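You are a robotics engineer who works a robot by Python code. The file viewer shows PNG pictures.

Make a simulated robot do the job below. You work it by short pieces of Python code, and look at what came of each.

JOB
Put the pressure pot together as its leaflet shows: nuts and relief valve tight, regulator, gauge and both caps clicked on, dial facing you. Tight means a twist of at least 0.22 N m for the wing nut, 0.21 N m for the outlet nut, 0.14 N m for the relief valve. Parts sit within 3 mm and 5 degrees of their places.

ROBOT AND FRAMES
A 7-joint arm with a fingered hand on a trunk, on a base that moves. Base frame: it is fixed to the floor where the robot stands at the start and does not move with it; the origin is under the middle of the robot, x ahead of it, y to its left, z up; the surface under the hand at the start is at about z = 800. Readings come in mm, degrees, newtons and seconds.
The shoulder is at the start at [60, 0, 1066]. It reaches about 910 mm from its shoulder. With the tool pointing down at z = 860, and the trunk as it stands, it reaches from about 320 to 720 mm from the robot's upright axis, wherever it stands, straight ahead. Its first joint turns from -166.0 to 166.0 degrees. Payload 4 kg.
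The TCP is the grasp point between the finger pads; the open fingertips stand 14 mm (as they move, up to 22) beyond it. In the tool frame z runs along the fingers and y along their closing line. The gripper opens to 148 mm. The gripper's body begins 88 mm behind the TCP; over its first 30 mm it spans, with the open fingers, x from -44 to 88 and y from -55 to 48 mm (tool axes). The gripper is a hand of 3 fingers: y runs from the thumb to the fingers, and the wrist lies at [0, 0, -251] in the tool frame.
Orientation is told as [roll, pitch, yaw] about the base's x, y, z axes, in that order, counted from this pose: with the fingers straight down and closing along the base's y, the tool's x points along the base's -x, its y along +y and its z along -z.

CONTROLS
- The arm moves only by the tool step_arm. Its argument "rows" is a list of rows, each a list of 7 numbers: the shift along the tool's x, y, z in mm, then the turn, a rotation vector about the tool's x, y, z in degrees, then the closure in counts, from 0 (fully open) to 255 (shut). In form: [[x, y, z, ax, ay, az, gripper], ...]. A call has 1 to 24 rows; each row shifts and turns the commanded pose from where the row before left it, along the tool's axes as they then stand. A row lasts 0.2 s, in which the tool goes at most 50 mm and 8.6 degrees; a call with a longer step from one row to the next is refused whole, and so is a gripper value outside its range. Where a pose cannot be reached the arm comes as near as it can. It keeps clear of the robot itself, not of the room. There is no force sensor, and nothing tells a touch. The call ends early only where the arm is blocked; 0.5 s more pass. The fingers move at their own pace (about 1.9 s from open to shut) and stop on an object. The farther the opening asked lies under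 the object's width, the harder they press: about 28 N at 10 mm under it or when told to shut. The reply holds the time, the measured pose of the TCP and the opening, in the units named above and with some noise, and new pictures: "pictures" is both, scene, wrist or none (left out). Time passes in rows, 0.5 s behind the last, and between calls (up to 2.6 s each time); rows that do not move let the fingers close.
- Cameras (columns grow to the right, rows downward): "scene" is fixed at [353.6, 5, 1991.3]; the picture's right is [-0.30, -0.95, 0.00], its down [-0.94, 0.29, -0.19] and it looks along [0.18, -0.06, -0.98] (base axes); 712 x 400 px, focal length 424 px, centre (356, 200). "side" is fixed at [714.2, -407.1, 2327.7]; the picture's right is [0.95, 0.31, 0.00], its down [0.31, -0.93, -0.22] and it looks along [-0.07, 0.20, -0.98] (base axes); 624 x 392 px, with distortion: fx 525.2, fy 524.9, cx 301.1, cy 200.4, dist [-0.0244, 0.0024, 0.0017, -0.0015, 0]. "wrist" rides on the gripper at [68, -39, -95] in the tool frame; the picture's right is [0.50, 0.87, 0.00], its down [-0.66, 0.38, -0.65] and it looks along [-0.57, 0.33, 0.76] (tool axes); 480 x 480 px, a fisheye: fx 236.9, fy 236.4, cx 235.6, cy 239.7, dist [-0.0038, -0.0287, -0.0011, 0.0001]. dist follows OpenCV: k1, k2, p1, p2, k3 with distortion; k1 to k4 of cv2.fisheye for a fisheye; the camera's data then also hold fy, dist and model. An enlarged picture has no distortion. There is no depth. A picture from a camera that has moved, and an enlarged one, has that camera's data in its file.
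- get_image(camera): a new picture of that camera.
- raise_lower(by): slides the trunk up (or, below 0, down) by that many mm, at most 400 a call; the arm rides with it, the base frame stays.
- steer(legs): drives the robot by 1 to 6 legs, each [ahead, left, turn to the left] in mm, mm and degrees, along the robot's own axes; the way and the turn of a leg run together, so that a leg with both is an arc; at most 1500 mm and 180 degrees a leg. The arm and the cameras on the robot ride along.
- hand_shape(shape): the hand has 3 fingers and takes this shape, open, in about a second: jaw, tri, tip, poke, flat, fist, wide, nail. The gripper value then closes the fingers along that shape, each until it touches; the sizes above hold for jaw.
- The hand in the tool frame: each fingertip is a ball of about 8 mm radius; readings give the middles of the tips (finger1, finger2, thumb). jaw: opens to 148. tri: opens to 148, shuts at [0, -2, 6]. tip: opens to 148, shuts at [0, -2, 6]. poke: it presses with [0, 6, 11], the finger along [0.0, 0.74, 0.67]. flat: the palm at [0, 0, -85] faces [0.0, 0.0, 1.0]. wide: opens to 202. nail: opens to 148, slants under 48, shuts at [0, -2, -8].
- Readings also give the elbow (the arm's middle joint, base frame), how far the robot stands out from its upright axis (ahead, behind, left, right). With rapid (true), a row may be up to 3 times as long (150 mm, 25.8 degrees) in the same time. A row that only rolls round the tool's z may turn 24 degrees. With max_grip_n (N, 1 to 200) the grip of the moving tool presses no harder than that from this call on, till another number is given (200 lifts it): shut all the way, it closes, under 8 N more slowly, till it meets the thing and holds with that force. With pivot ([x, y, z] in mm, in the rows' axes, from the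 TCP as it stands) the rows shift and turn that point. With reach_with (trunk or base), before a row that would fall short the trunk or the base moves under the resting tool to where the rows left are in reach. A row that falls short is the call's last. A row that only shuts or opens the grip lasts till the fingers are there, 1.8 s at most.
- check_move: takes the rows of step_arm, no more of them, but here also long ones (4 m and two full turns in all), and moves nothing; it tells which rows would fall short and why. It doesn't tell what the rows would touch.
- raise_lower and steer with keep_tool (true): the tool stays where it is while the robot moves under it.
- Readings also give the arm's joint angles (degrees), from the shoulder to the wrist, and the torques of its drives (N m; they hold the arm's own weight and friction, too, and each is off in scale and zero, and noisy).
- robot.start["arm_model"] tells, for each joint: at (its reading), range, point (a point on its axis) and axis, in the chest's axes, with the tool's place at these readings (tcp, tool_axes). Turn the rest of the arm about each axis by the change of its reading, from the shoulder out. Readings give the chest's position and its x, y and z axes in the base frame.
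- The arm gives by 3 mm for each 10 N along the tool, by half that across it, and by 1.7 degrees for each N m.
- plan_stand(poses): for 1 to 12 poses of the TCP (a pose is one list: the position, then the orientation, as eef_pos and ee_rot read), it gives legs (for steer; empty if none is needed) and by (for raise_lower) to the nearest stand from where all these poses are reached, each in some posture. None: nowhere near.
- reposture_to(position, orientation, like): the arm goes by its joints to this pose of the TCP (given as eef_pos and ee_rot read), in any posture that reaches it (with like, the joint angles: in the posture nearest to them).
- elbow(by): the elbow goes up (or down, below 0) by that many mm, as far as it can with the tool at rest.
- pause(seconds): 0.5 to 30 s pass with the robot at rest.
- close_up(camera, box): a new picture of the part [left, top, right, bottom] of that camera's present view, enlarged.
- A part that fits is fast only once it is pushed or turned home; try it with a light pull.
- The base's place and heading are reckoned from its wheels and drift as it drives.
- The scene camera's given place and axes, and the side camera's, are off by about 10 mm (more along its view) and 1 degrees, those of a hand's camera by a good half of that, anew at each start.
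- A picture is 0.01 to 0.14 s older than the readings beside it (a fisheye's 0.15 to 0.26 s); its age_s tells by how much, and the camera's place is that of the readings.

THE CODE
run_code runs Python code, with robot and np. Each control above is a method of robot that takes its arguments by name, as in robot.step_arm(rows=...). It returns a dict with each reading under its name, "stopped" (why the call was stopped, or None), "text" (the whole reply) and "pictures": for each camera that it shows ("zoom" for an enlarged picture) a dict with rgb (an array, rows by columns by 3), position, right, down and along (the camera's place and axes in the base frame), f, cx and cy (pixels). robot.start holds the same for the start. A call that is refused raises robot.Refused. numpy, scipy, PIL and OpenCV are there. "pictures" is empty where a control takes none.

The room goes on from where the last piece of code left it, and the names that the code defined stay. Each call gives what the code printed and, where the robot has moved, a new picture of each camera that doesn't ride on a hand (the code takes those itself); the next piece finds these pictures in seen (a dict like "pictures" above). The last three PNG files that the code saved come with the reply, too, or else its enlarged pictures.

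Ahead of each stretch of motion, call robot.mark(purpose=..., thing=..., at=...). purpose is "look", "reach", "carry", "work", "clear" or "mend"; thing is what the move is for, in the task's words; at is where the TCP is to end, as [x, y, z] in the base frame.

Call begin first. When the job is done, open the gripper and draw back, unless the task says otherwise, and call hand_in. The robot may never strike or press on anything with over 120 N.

Request:
begin()

```text
The code runs in /workdir/runs/start0.
clock: 0.0
eef_pos: [214.8, -253.8, 1172.7]
ee_rot: [0.0, 0.0, 0.0]
finger_gap: 147.8
shape: jaw
fingertips: [[71.3, 40.5, 5.9], [-71.2, 40.5, 6.2], [0.6, -82.1, 5.6]]
joint angles: [7.3, -15.5, -40.2, 103.7, -9.9, 88.3, -136.1]
joint torques: [0.26, -1.78, 1.52, -7.45, -0.04, -0.02, -0.04]
elbow: [-6.3, -13.8, 1398.2]
trunk travel left (down, up): [-501.0, 89.0]
robot x, y, heading: [1.4, -0.9, -0.2]
stands out: [297.0, 285.0, 324.0, 344.0]
chest position: [-0.1, 0.9, 1065.2]
chest axes: [[1.0, 0.0, 0.0], [0.0, 1.0, 0.0], [0.0, 0.0, 1.0]]
at 0 s; pictures: scene, side
```

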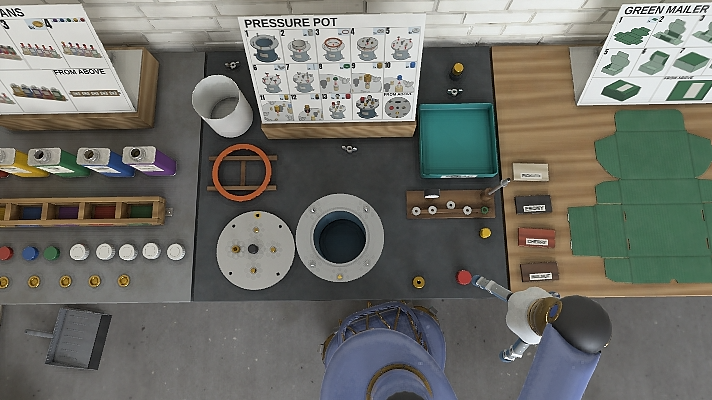

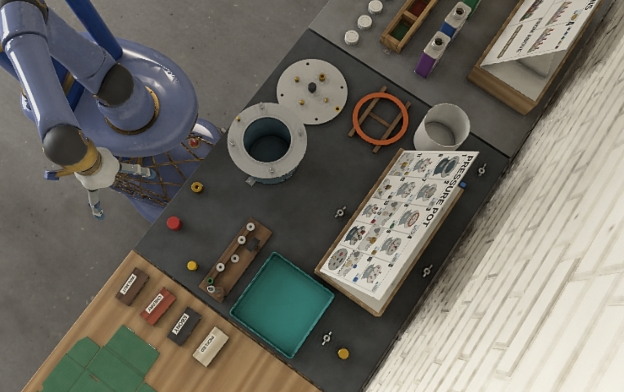

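```python
from PIL import Image
import json
def save(p,name):
    Image.fromarray(np.asarray(p['rgb']).astype(np.uint8)).save(name)
def cu(cam,box,name=None):
    r=robot.close_up(camera=cam,box=box)
    p=r['pictures']['zoom']
    if name: save(p,name)
    return p
print({k:(v if k!='pictures' else None) for k,v in robot.start.items()})
p=cu('scene',[235,10,430,130],'l0.png'); print(p['rgb'].shape, {k:v for k,v in p.items() if k!='rgb'})
p=cu('scene',[245,25,335,95],'l1.png')
p=cu('scene',[330,25,425,95],'l2.png')
```

```text
{'stopped': None, 'text': 'clock: 0.0\neef_pos: [214.8, -253.8, 1172.7]\nee_rot: [0.0, 0.0, 0.0]\nfinger_gap: 147.8\nshape: jaw\nfingertips: [[71.3, 40.5, 5.9], [-71.2, 40.5, 6.2], [0.6, -82.1, 5.6]]\njoint angles: [7.3, -15.5, -40.2, 103.7, -9.9, 88.3, -136.1]\njoint torques: [0.26, -1.78, 1.52, -7.45, -0.04, -0.02, -0.04]\nelbow: [-6.3, -13.8, 1398.2]\ntrunk travel left (down, up): [-501.0, 89.0]\nrobot x, y, heading: [1.4, -0.9, -0.2]\nstands out: [297.0, 285.0, 324.0, 344.0]\nchest position: [-0.1, 0.9, 1065.2]\nchest axes: [[1.0, 0.0, 0.0], [0.0, 1.0, 0.0], [0.0, 0.0, 1.0]]', 'clock': 0.0, 'eef_pos': [214.8, -253.8, 1172.7], 'ee_rot': [0.0, 0.0, 0.0], 'finger_gap': 147.8, 'shape': 'jaw', 'fingertips': [[71.3, 40.5, 5.9], [-71.2, 40.5, 6.2], [0.6, -82.1, 5.6]], 'joint angles': [7.3, -15.5, -40.2, 103.7, -9.9, 88.3, -136.1], 'joint torques': [0.26, -1.78, 1.52, -7.45, -0.04, -0.02, -0.04], 'elbow': [-6.3, -13.8, 1398.2], 'trunk travel left (down, up)': [-501.0, 89.0], 'robot x, y, heading': [1.4, -0.9, -0.2], 'stands out': [297.0, 285.0, 324.0, 344.0], 'chest position': [-0.1, 0.9, 1065.2], 'chest axes': [[1.0, 0.0, 0.0], [0.0, 1.0, 0.0], [0.0, 0.0, 1.0]], 'pictures': None, 'arm_model': {'at': [7.29, -15.52, -40.16, 103.69, -9.94, 88.32, -136.11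], 'range': [[-164.0, 164.0], [-84.0, 118.0], [-147.0, 147.0], [2.0, 147.0], [-164.0, 164.0], [-115.0, 115.0], [-172.0, 172.0]], 'point': [[60.0, 0.0, -161.7], [60.0, 0.0, 0.2], [33.2, 3.4, 97.5], [-5.6, -15.4, 332.0], [62.3, -95.1, 364.9], [214.7, -253.5, 358.4], [214.7, -253.5, 288.4]], 'axis': [[0.0, 0.0, -1.0], [0.1269, 0.9919, 0.0], [-0.2654, 0.0339, 0.9636], [0.7134, 0.6792, 0.1725], [0.6929, -0.7204, -0.0294], [0.7207, 0.6932, 0.0001], [0.0, 0.0001, -1.0]], 'slides': [False, False, False, False, False, False, False], 'tcp': [214.7, -253.4, 107.7], 'tool_axes': [[-1.0, 0.0, 0.0], [0.0, 1.0, 0.0001], [0.0, 0.0001, -1.0]]}}
(400, 712, 3) {'position': array([ 353.6,    5. , 1991.3]), 'right': array([-0.2966, -0.955 ,  0.    ]), 'down': array([-0.937 ,  0.291 , -0.1932]), 'along': array([ 0.1845, -0.0573, -0.9812]), 'f': 1413.1, 'cx': 434.3, 'cy': 633.3, 'age_s': 0.049}
at 0 s; pictures: l0.png, l1.png, l2.png
```

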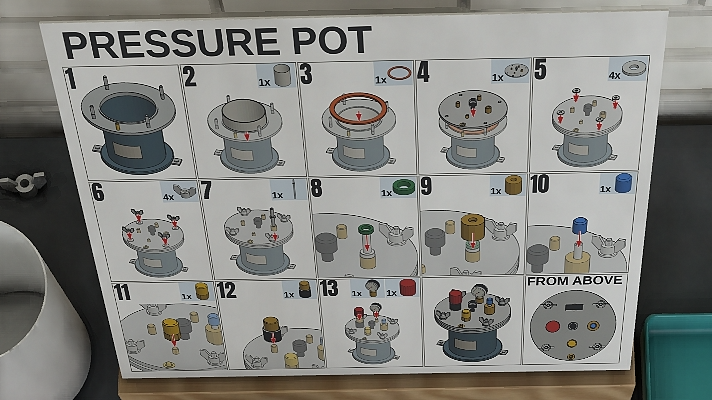

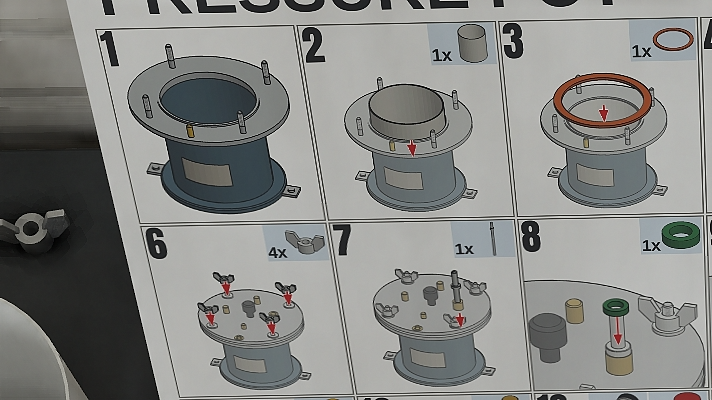

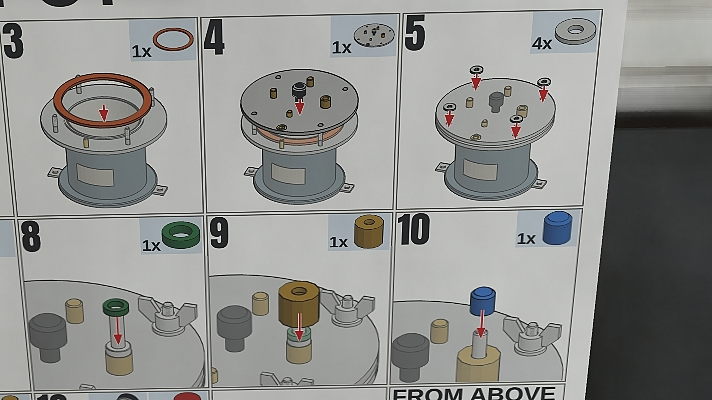

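```python
p=cu('scene',[255,88,325,127],'l0.png')
p=cu('scene',[315,88,385,127],'l1.png')
p=cu('scene',[355,86,425,125],'l2.png')
```

```text
at 0 s; pictures: l0.png, l1.png, l2.png
```

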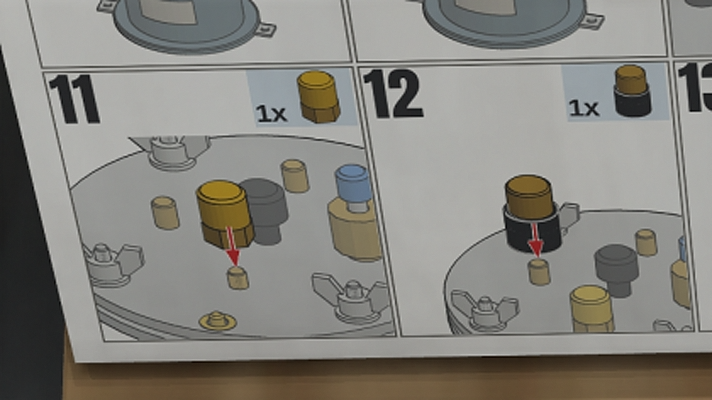

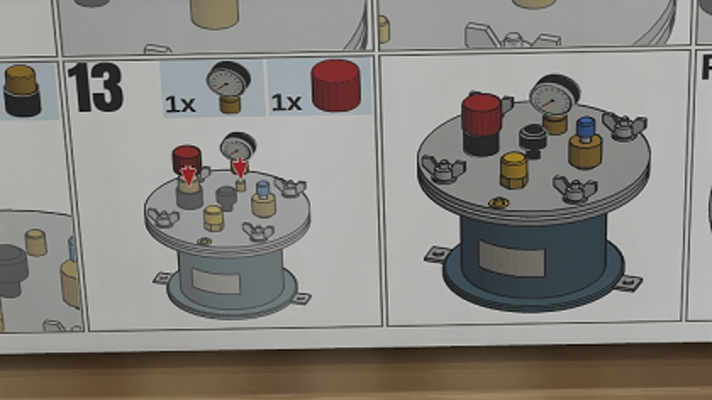

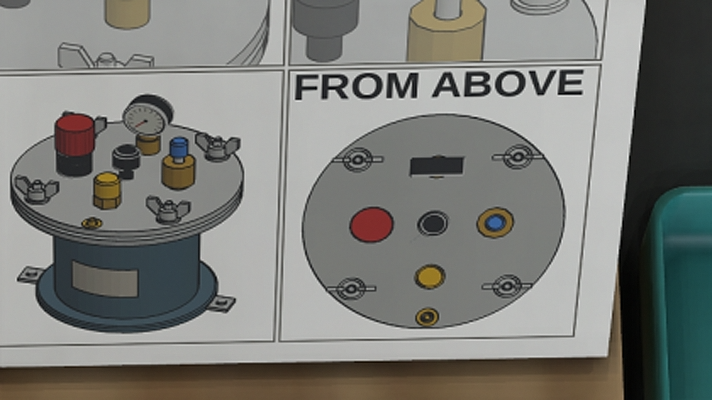

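```python
p=cu('scene',[205,185,395,295],'l0.png')
p=cu('scene',[395,165,525,245],'l1.png')
p=cu('scene',[180,45,360,205],'l2.png')
```

```text
at 0 s; pictures: l0.png, l1.png, l2.png
```

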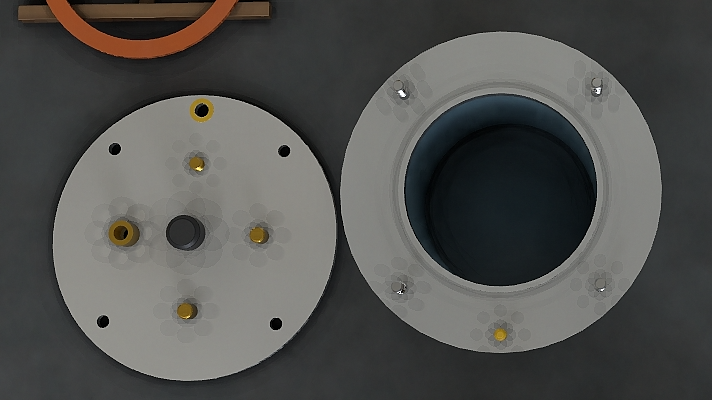

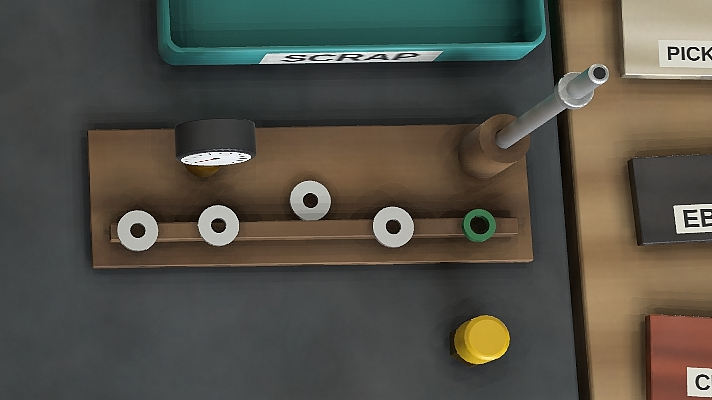

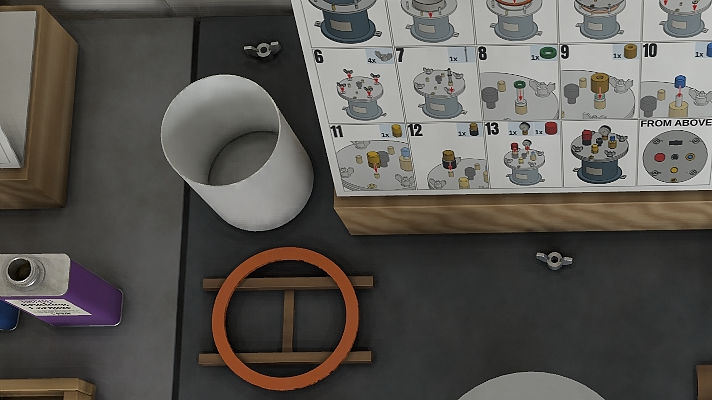

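```python
p=cu('side',[200,50,420,190],'l0.png')
p=cu('side',[140,170,350,310],'l1.png')
p=cu('side',[300,130,520,380],'l2.png')
```

```text
at 0 s; pictures: l0.png, l1.png, l2.png
```

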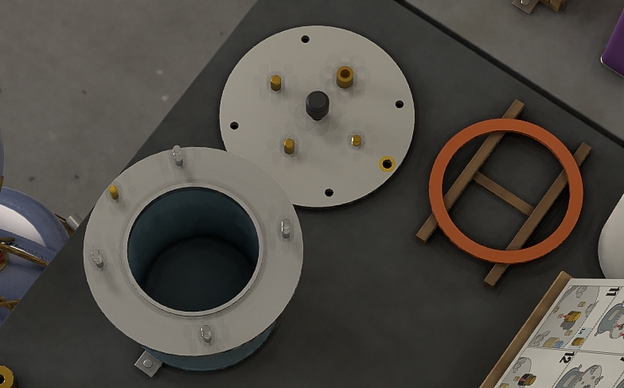

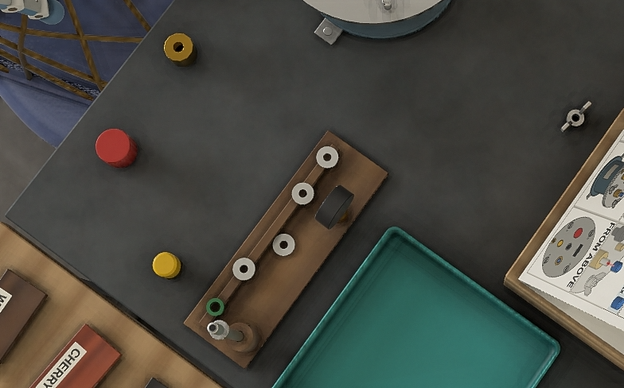

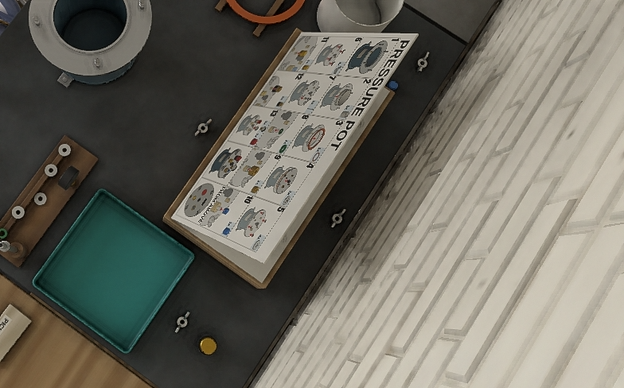

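```python
def mont(ps,name,cols=2):
    ims=[np.asarray(p['rgb'] if isinstance(p,dict) else p).astype(np.uint8) for p in ps]
    h=max(i.shape[0] for i in ims); w=max(i.shape[1] for i in ims)
    rows=(len(ims)+cols-1)//cols
    M=np.zeros((rows*h,cols*w,3),np.uint8)
    for k,i in enumerate(ims):
        M[(k//cols)*h:(k//cols)*h+i.shape[0],(k%cols)*w:(k%cols)*w+i.shape[1]]=i
    Image.fromarray(M).save(name)
def cuc(cam,c,zoom=6):
    W,H={'scene':(712,400),'side':(624,392),'wrist':(480,480)}[cam]
    w=W/zoom/2;h=H/zoom/2
    x=min(max(c[0],w),W-w); y=min(max(c[1],h),H-h)
    return cu(cam,[x-w,y-h,x+w,y+h])
a=[cuc('side',(465,180)),cuc('side',(427,271)),cuc('side',(335,345)),cuc('side',(340,212))]
mont(a,'l0.png')
b=[cuc('scene',(233,66)),cuc('scene',(455,82)),cuc('scene',(349,149)),cuc('scene',(440,280))]
mont(b,'l1.png')
c=[cuc('scene',(435,203)),cuc('scene',(485,205)),cuc('side',(240,243)),cuc('side',(210,275))]
mont(c,'l2.png')
print({k:v for k,v in a[0].items() if k!='rgb'})
```

```text
{'position': array([ 714.2, -407.1, 2327.7]), 'right': array([0.9495, 0.3138, 0.    ]), 'down': array([ 0.3064, -0.9273, -0.2152]), 'along': array([-0.0675,  0.2044, -0.9766]), 'f': 3094.9, 'cx': -658.9, 'cy': 316.0, 'age_s': 0.023}
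at 0 s; pictures: l0.png, l1.png, l2.png
```

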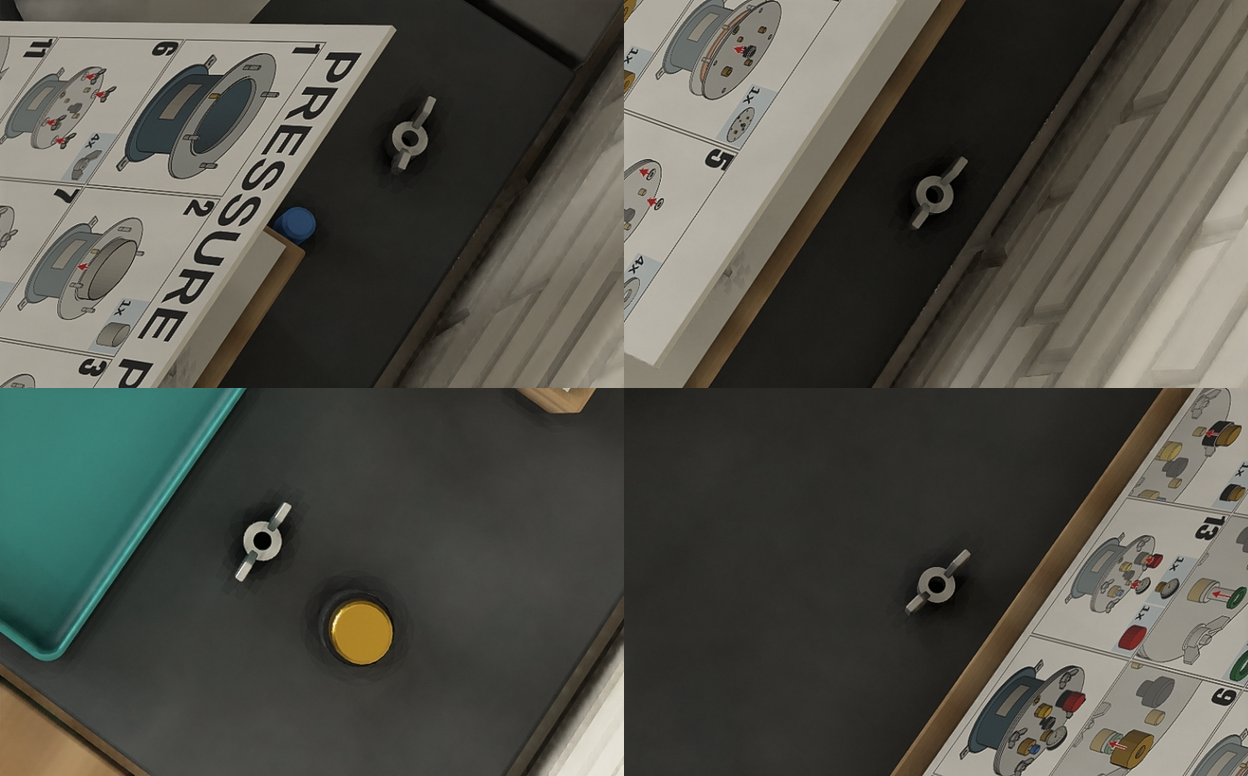

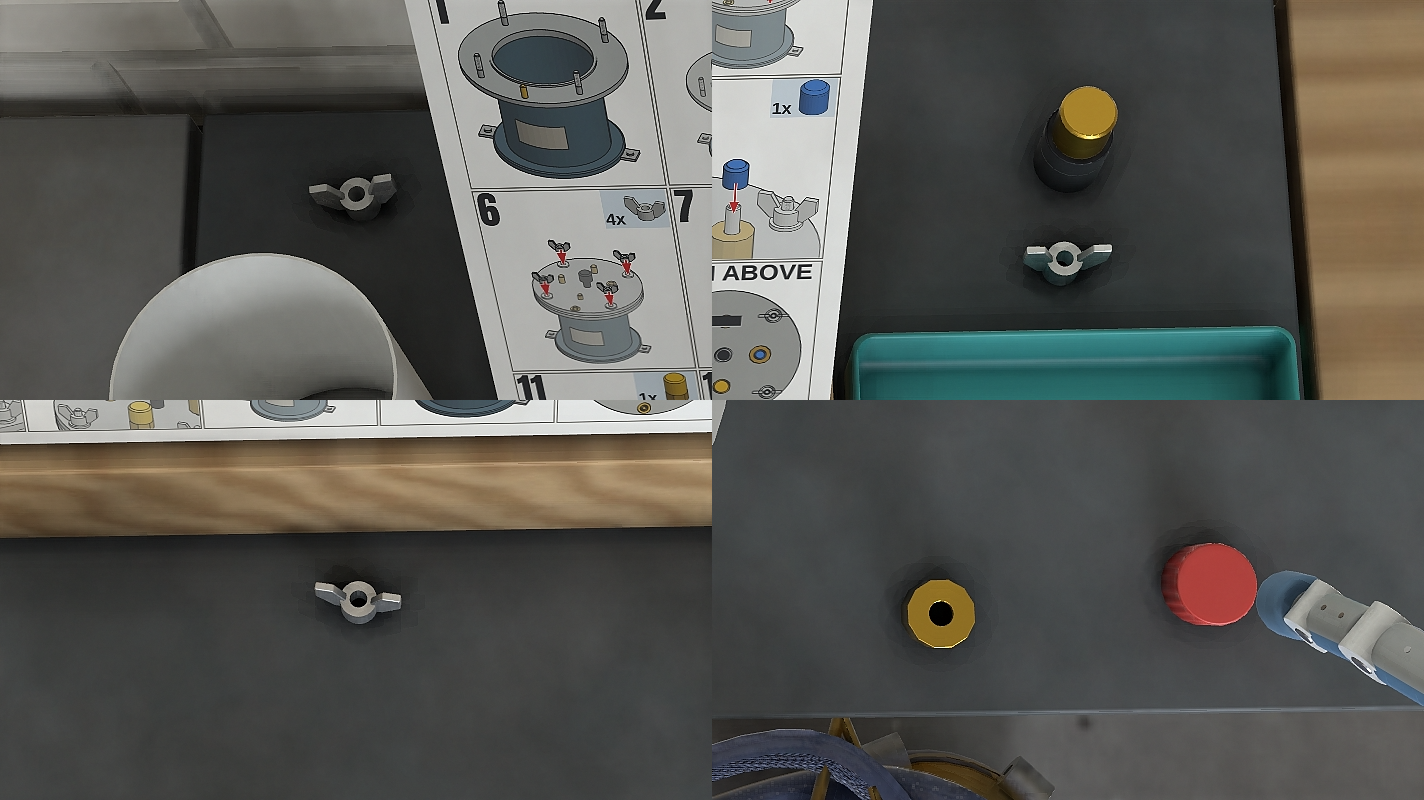

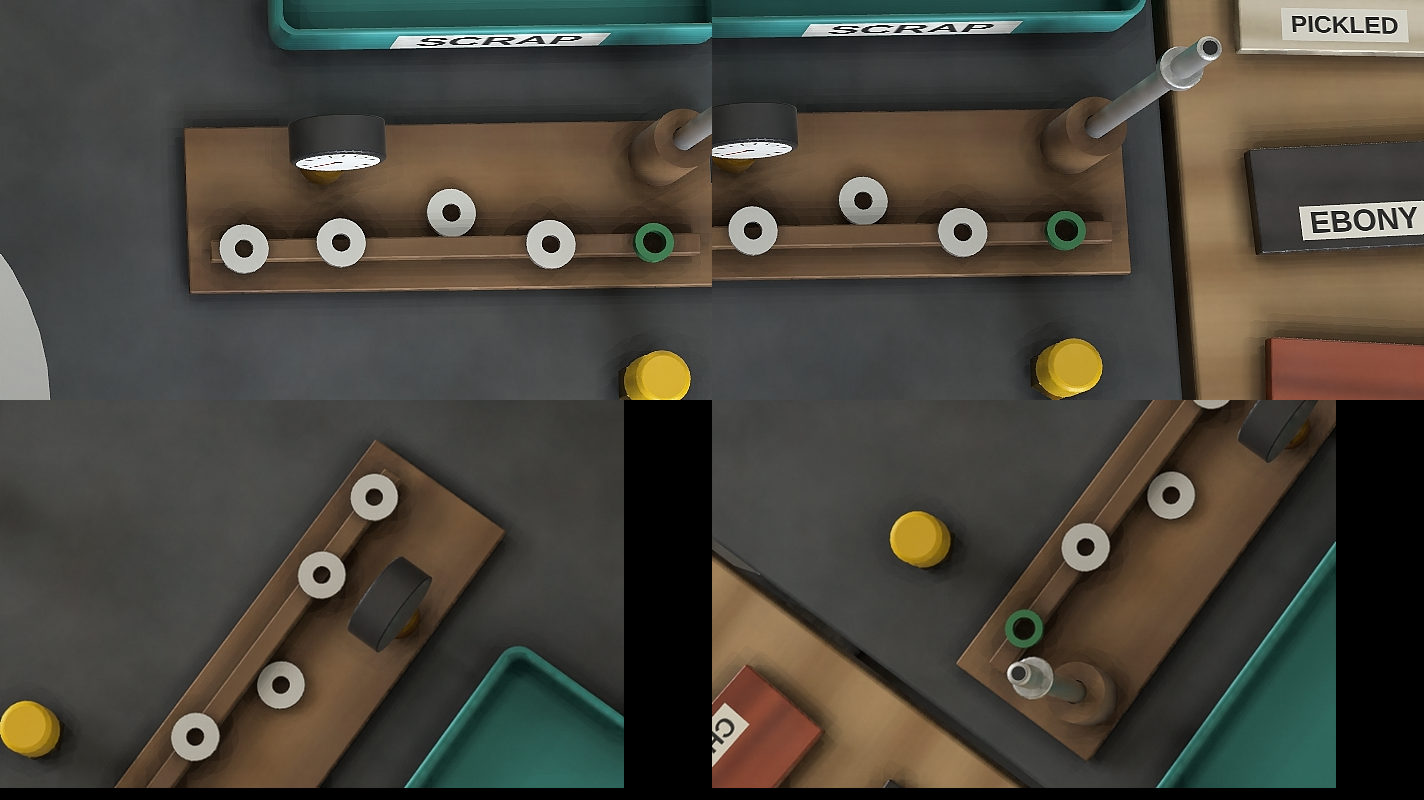

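```python
import time, cv2, pickle
def mosaic(cam,box,F):
    W,H={'scene':(712,400),'side':(624,392)}[cam]
    w=W/6;h=H/6
    xs=np.linspace(box[0],box[2]-w,int(np.ceil((box[2]-box[0]-w)/(w*0.85)))+1)
    ys=np.linspace(box[1],box[3]-h,int(np.ceil((box[3]-box[1]-h)/(h*0.85)))+1)
    ps=[cu(cam,[x,y,x+w,y+h]) for y in ys for x in xs]
    x0=min(-p['cx']/p['f'] for p in ps); x1=max((W-p['cx'])/p['f'] for p in ps)
    y0=min(-p['cy']/p['f'] for p in ps); y1=max((H-p['cy'])/p['f'] for p in ps)
    MW=int((x1-x0)*F);MH=int((y1-y0)*F)
    cx=-x0*F; cy=-y0*F
    acc=np.zeros((MH,MW,3));ws=np.zeros((MH,MW))
    for p in ps:
        s=F/p['f']
        A=np.array([[s,0,cx-s*p['cx']],[0,s,cy-s*p['cy']]])
        wt=np.minimum.outer(np.minimum(np.arange(H),np.arange(H)[::-1]),np.minimum(np.arange(W),np.arange(W)[::-1])).astype(np.float32)+0.01
        im=cv2.warpAffine(p['rgb'].astype(np.float32),A,(MW,MH),flags=cv2.INTER_CUBIC)
        wm=cv2.warpAffine(wt,A,(MW,MH))
        acc+=im*wm[...,None]; ws+=wm
    M=np.clip(acc/np.maximum(ws,1e-6)[...,None],0,255).astype(np.uint8)
    q=dict(ps[0]); q.update(rgb=M,f=F,cx=cx,cy=cy)
    return q
t=time.time()
MS=mosaic('scene',[180,30,530,310],424*6)
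MD=mosaic('side',[120,20,520,385],525*6)
print(time.time()-t, MS['rgb'].shape, MD['rgb'].shape, MS['cx'],MS['cy'],MD['cx'],MD['cy'])
save(MS,'ms.png'); save(MD,'md.png')
pickle.dump((MS,MD),open('m0.pkl','wb'))
w0=robot.get_image(camera='wrist'); print(w0['text']); print({k:v for k,v in w0['pictures']['wrist'].items() if k!='rgb'}); save(w0['pictures']['wrist'],'w.png')
```

```text
62.41718673706055 (1680, 2100, 3) (2212, 2428, 3) 1056.2643171806167 1020.1415984896161 1096.2748855184955 1094.485402536125
taken
{'position': array([ 147.4, -292.9, 1267.4]), 'right': array([-4.986e-01,  8.668e-01, -1.000e-04]), 'down': array([0.6555, 0.3772, 0.6542]), 'along': array([ 0.5672,  0.3262, -0.7563]), 'f': 236.9, 'cx': 235.6, 'cy': 239.7, 'fy': 236.4, 'dist': array([-0.0038, -0.0287, -0.0011,  0.0001]), 'model': 'fisheye', 'age_s': 0.227}
at 0 s; pictures: w.png
```

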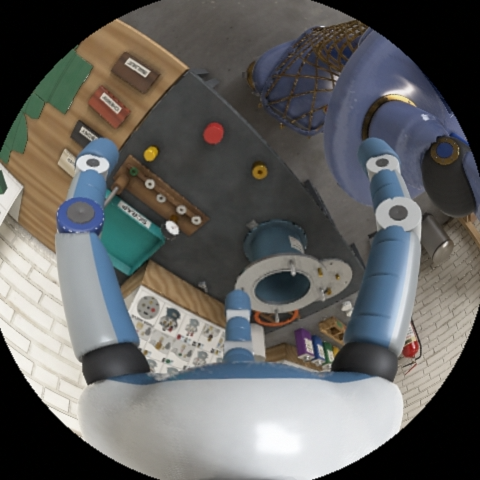

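View /workdir/runs/start0/ms.png

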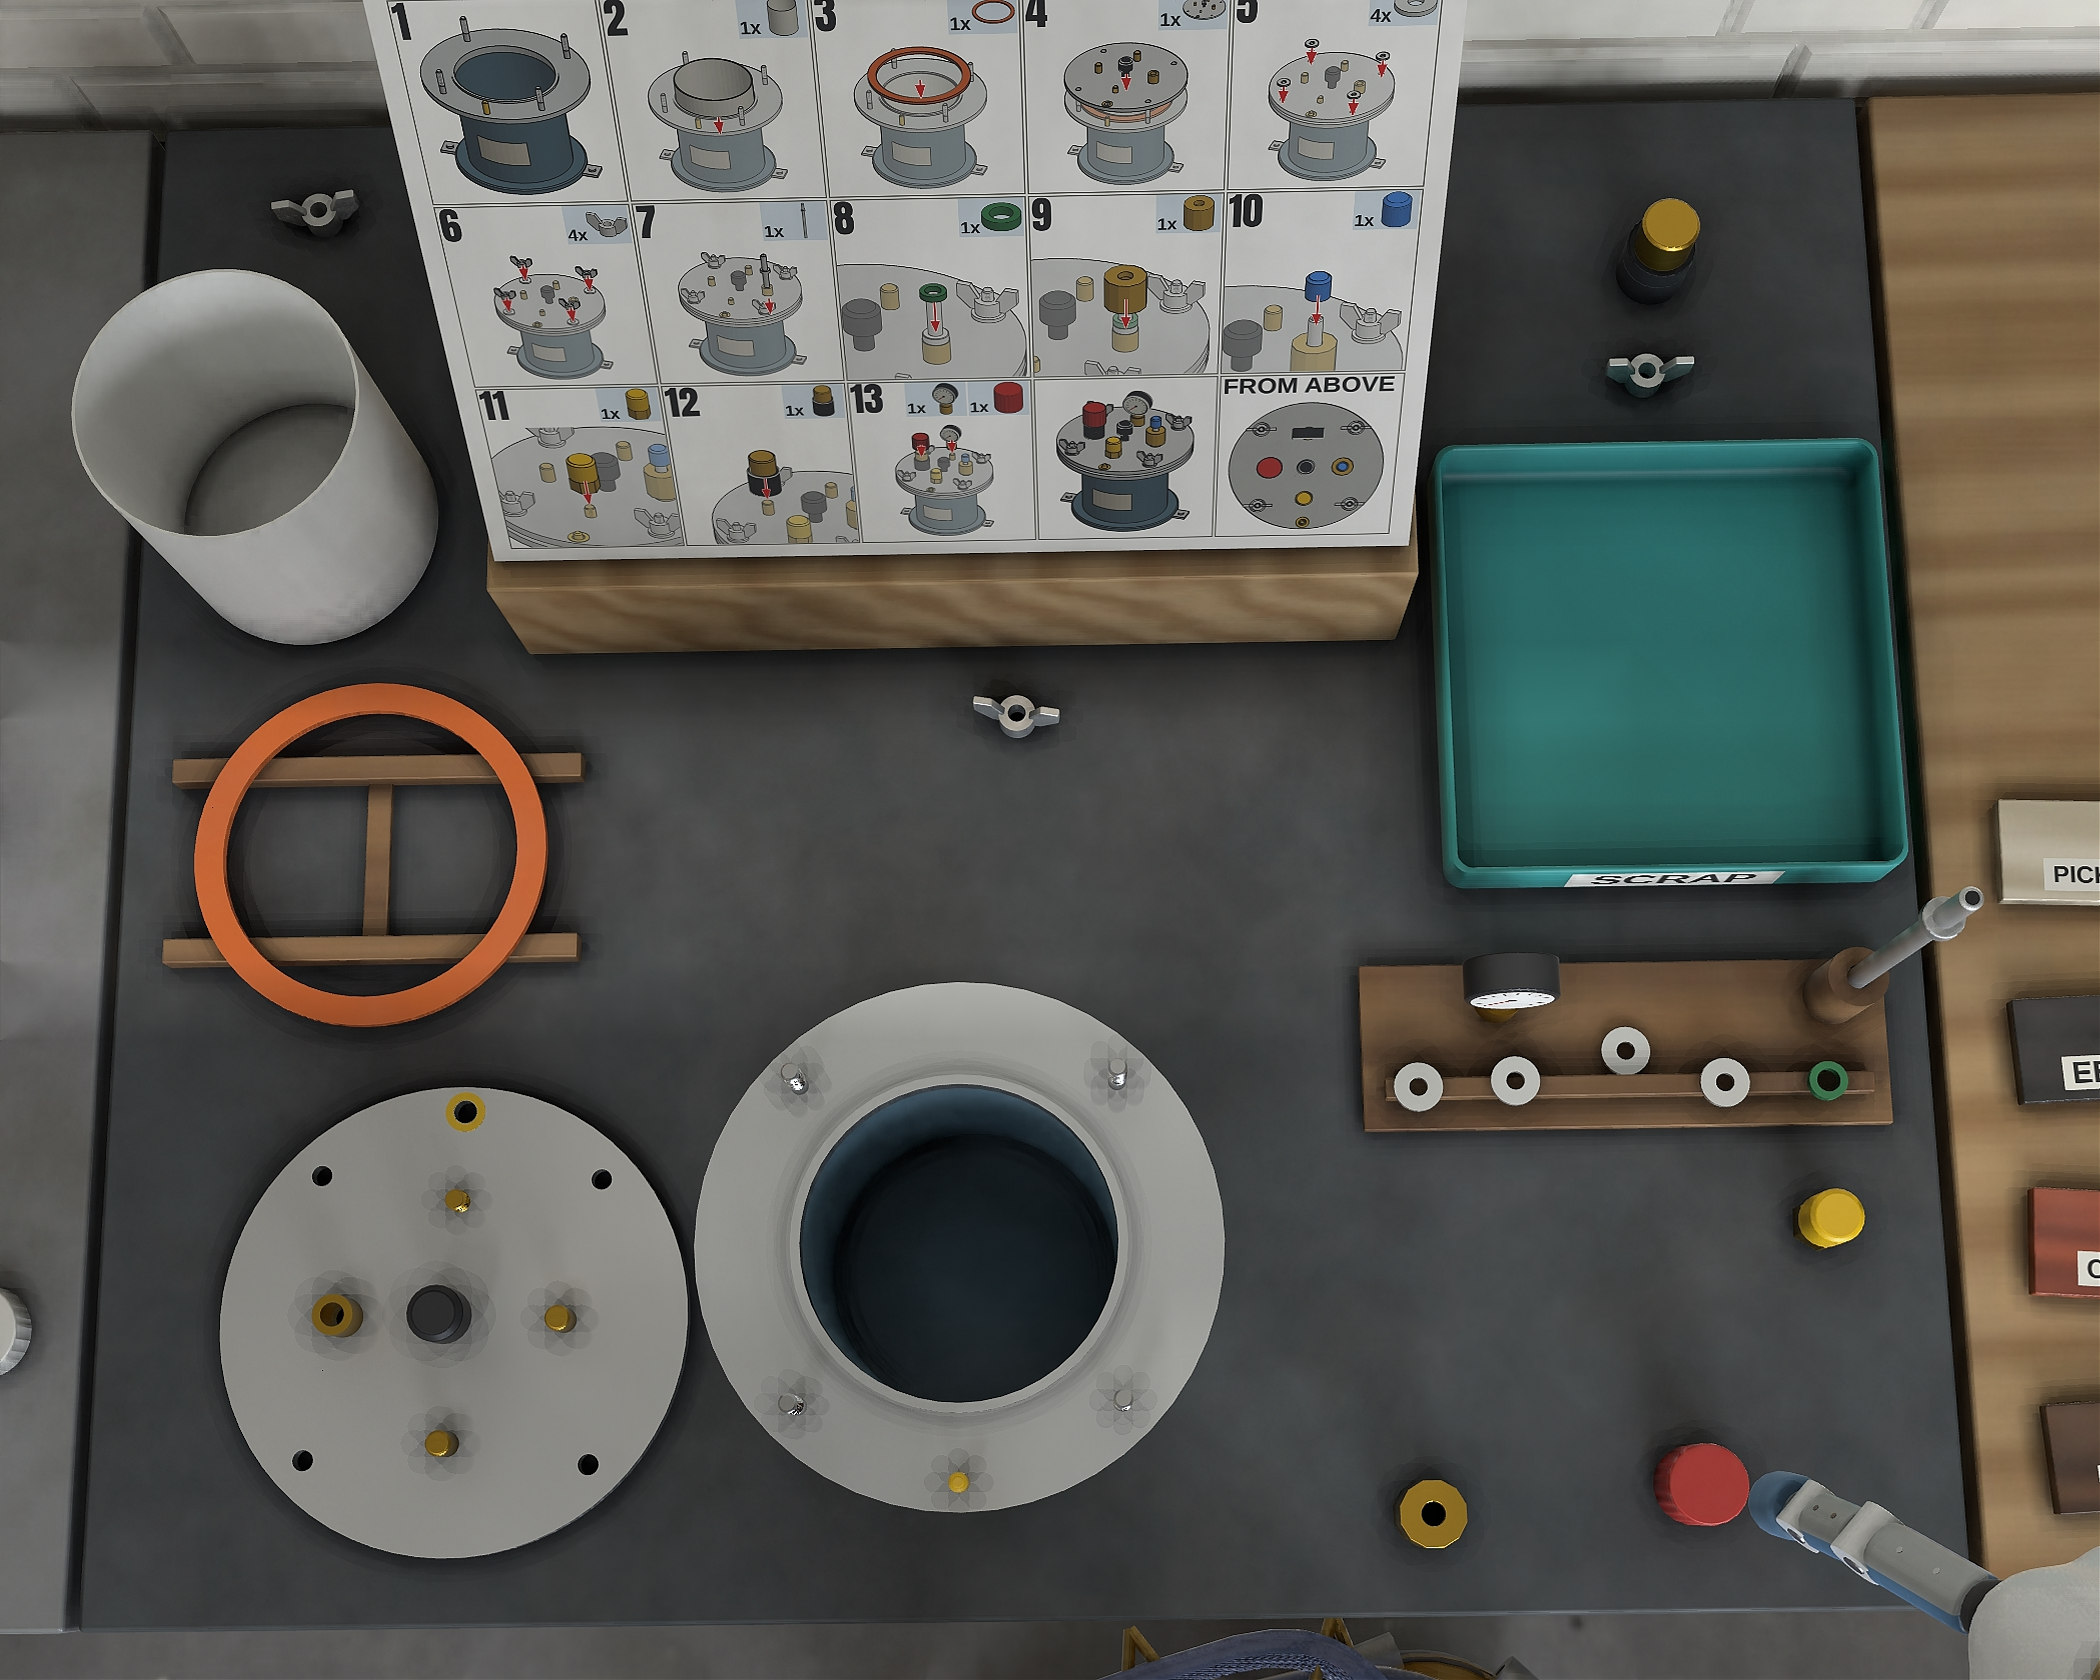

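View /workdir/runs/start0/md.png

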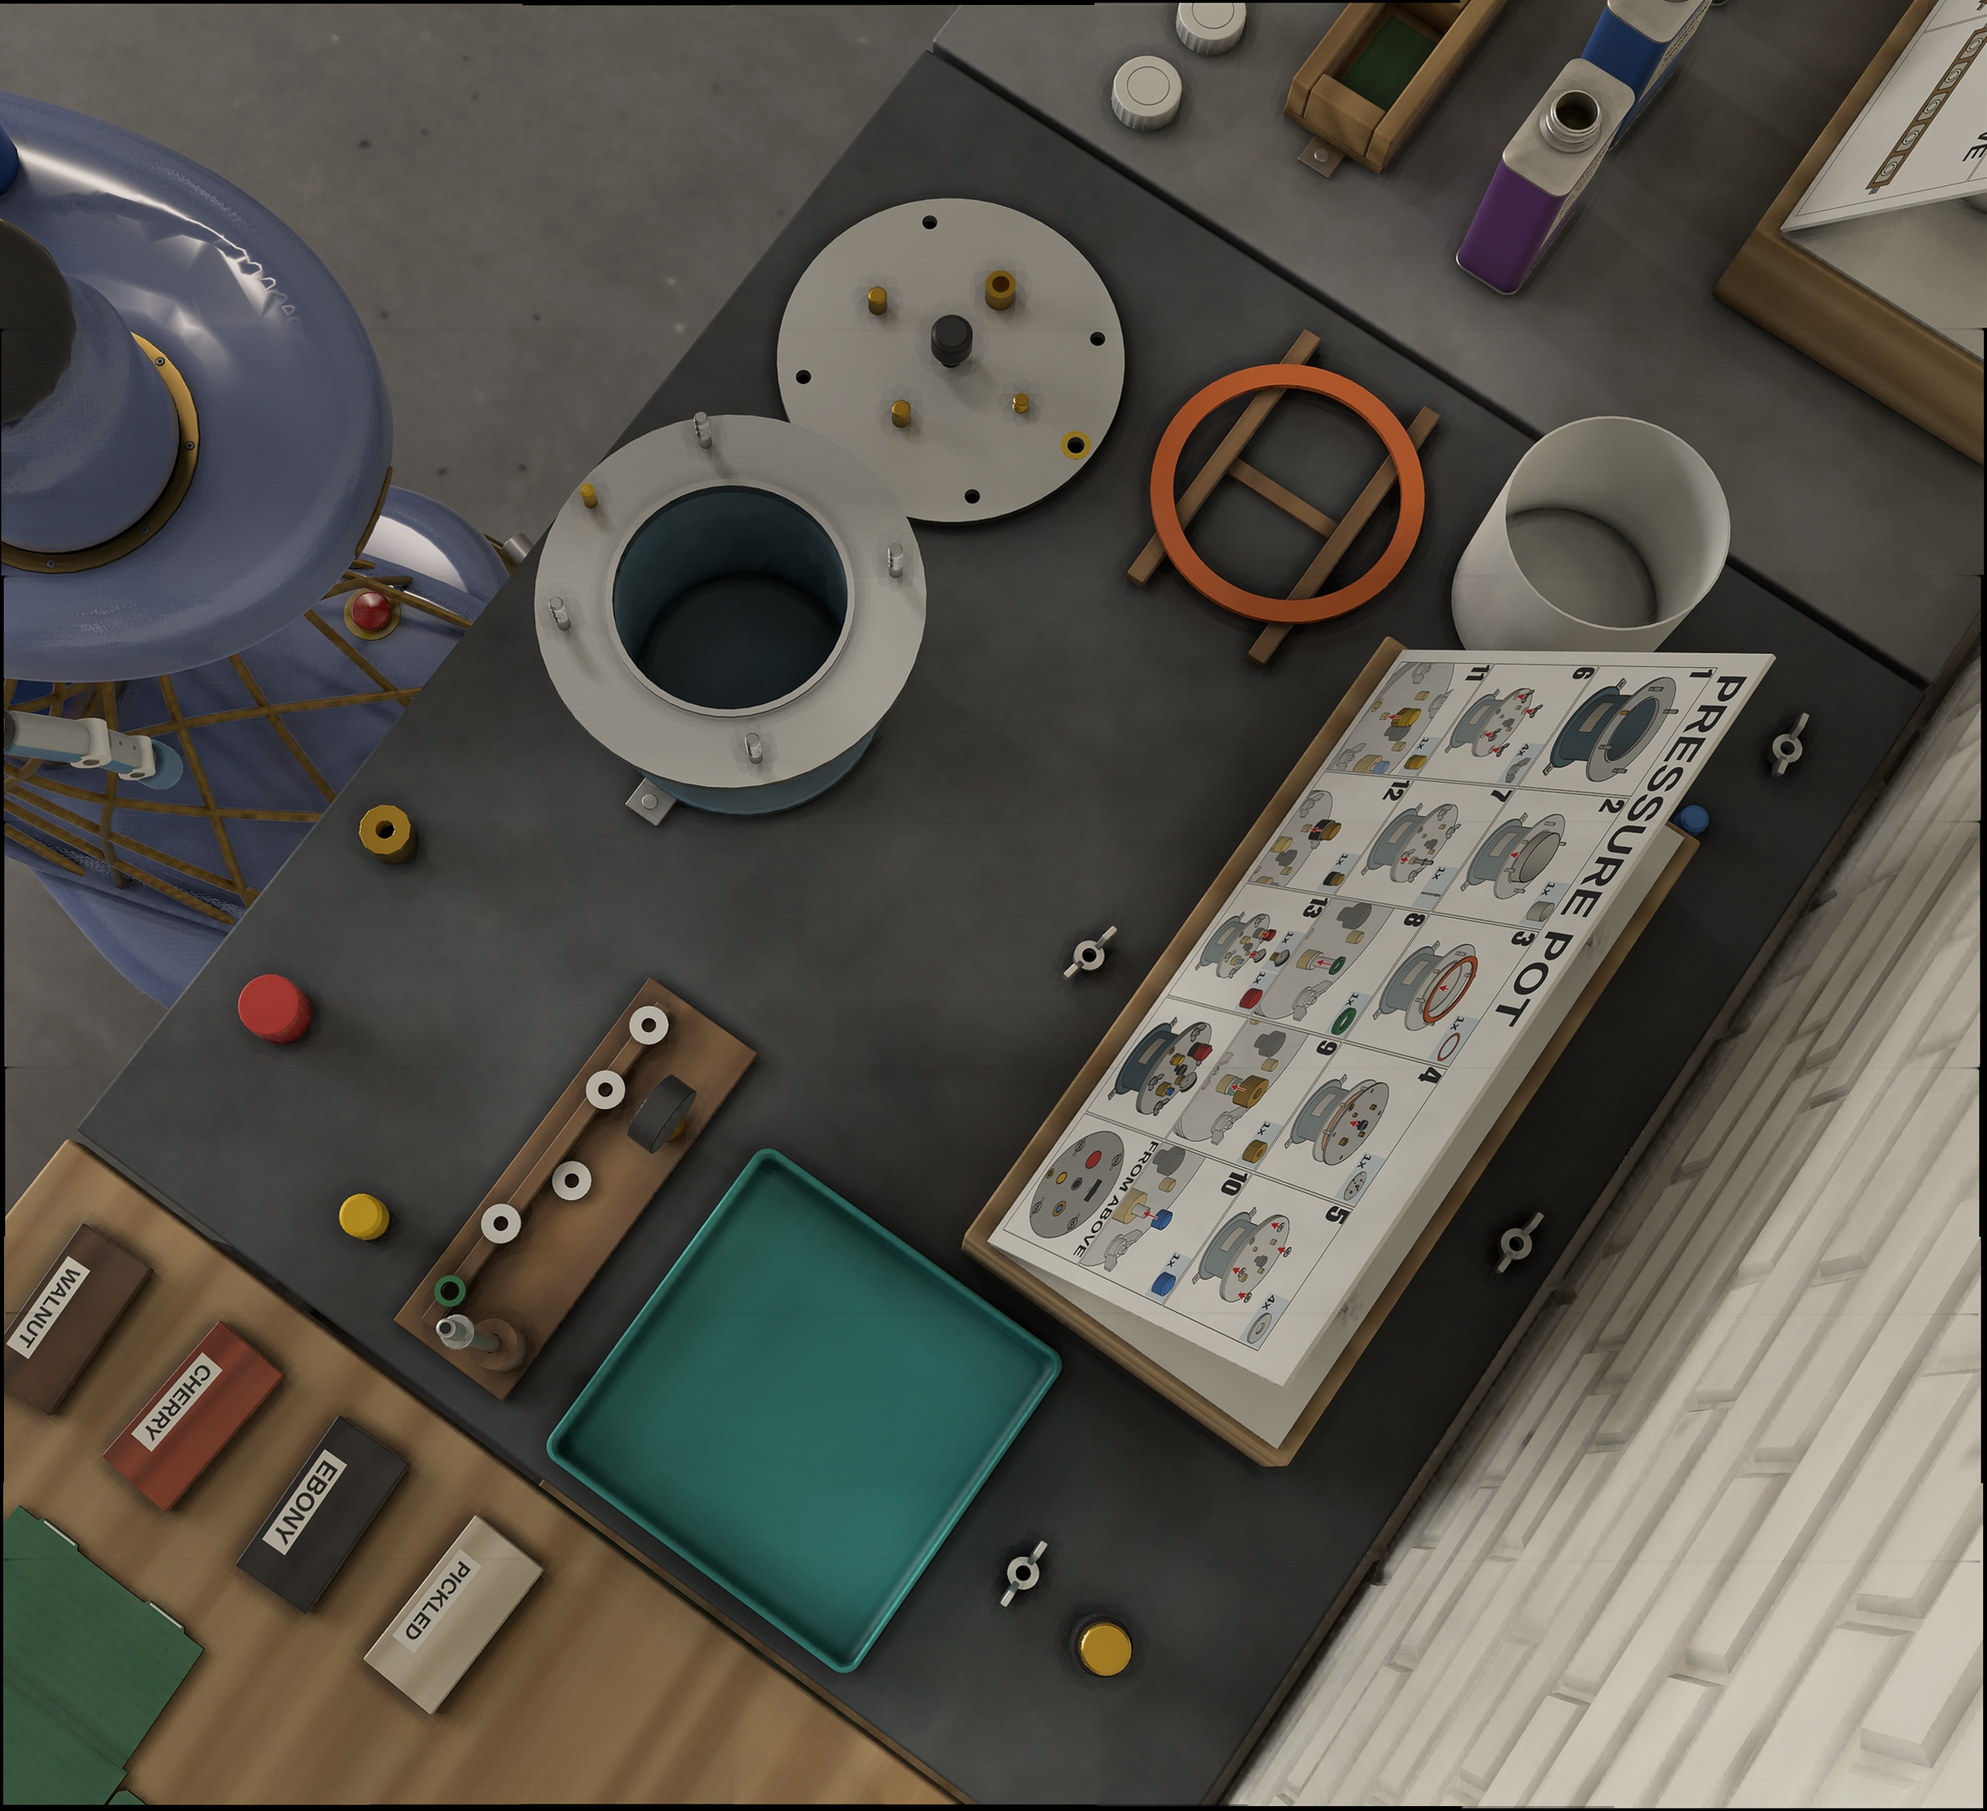

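```python
wz=[cu('wrist',[225,205,355,335]),cu('wrist',[100,140,220,260]),cu('wrist',[190,105,280,195]),cu('wrist',[110,250,240,380])]
for p in wz: print({k:v for k,v in p.items() if k!='rgb'})
mont(wz,'l0.png')
```

```text
{'position': array([ 147.4, -292.9, 1267.4]), 'right': array([-4.986e-01,  8.668e-01, -1.000e-04]), 'down': array([0.6555, 0.3772, 0.6542]), 'along': array([ 0.5672,  0.3262, -0.7563]), 'f': 749.4, 'cx': 35.3, 'cy': 122.9, 'age_s': 0.227}
{'position': array([ 147.4, -292.9, 1267.4]), 'right': array([-4.986e-01,  8.668e-01, -1.000e-04]), 'down': array([0.6555, 0.3772, 0.6542]), 'along': array([ 0.5672,  0.3262, -0.7563]), 'f': 753.4, 'cx': 529.7, 'cy': 398.2, 'age_s': 0.227}
{'position': array([ 147.4, -292.9, 1267.4]), 'right': array([-4.986e-01,  8.668e-01, -1.000e-04]), 'down': array([0.6555, 0.3772, 0.6542]), 'along': array([ 0.5672,  0.3262, -0.7563]), 'f': 1036.5, 'cx': 243.1, 'cy': 678.5, 'age_s': 0.227}
{'position': array([ 147.4, -292.9, 1267.4]), 'right': array([-4.986e-01,  8.668e-01, -1.000e-04]), 'down': array([0.6555, 0.3772, 0.6542]), 'along': array([ 0.5672,  0.3262, -0.7563]), 'f': 651.4, 'cx': 460.0, 'cy': -28.4, 'age_s': 0.227}
at 0 s; pictures: l0.png
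```

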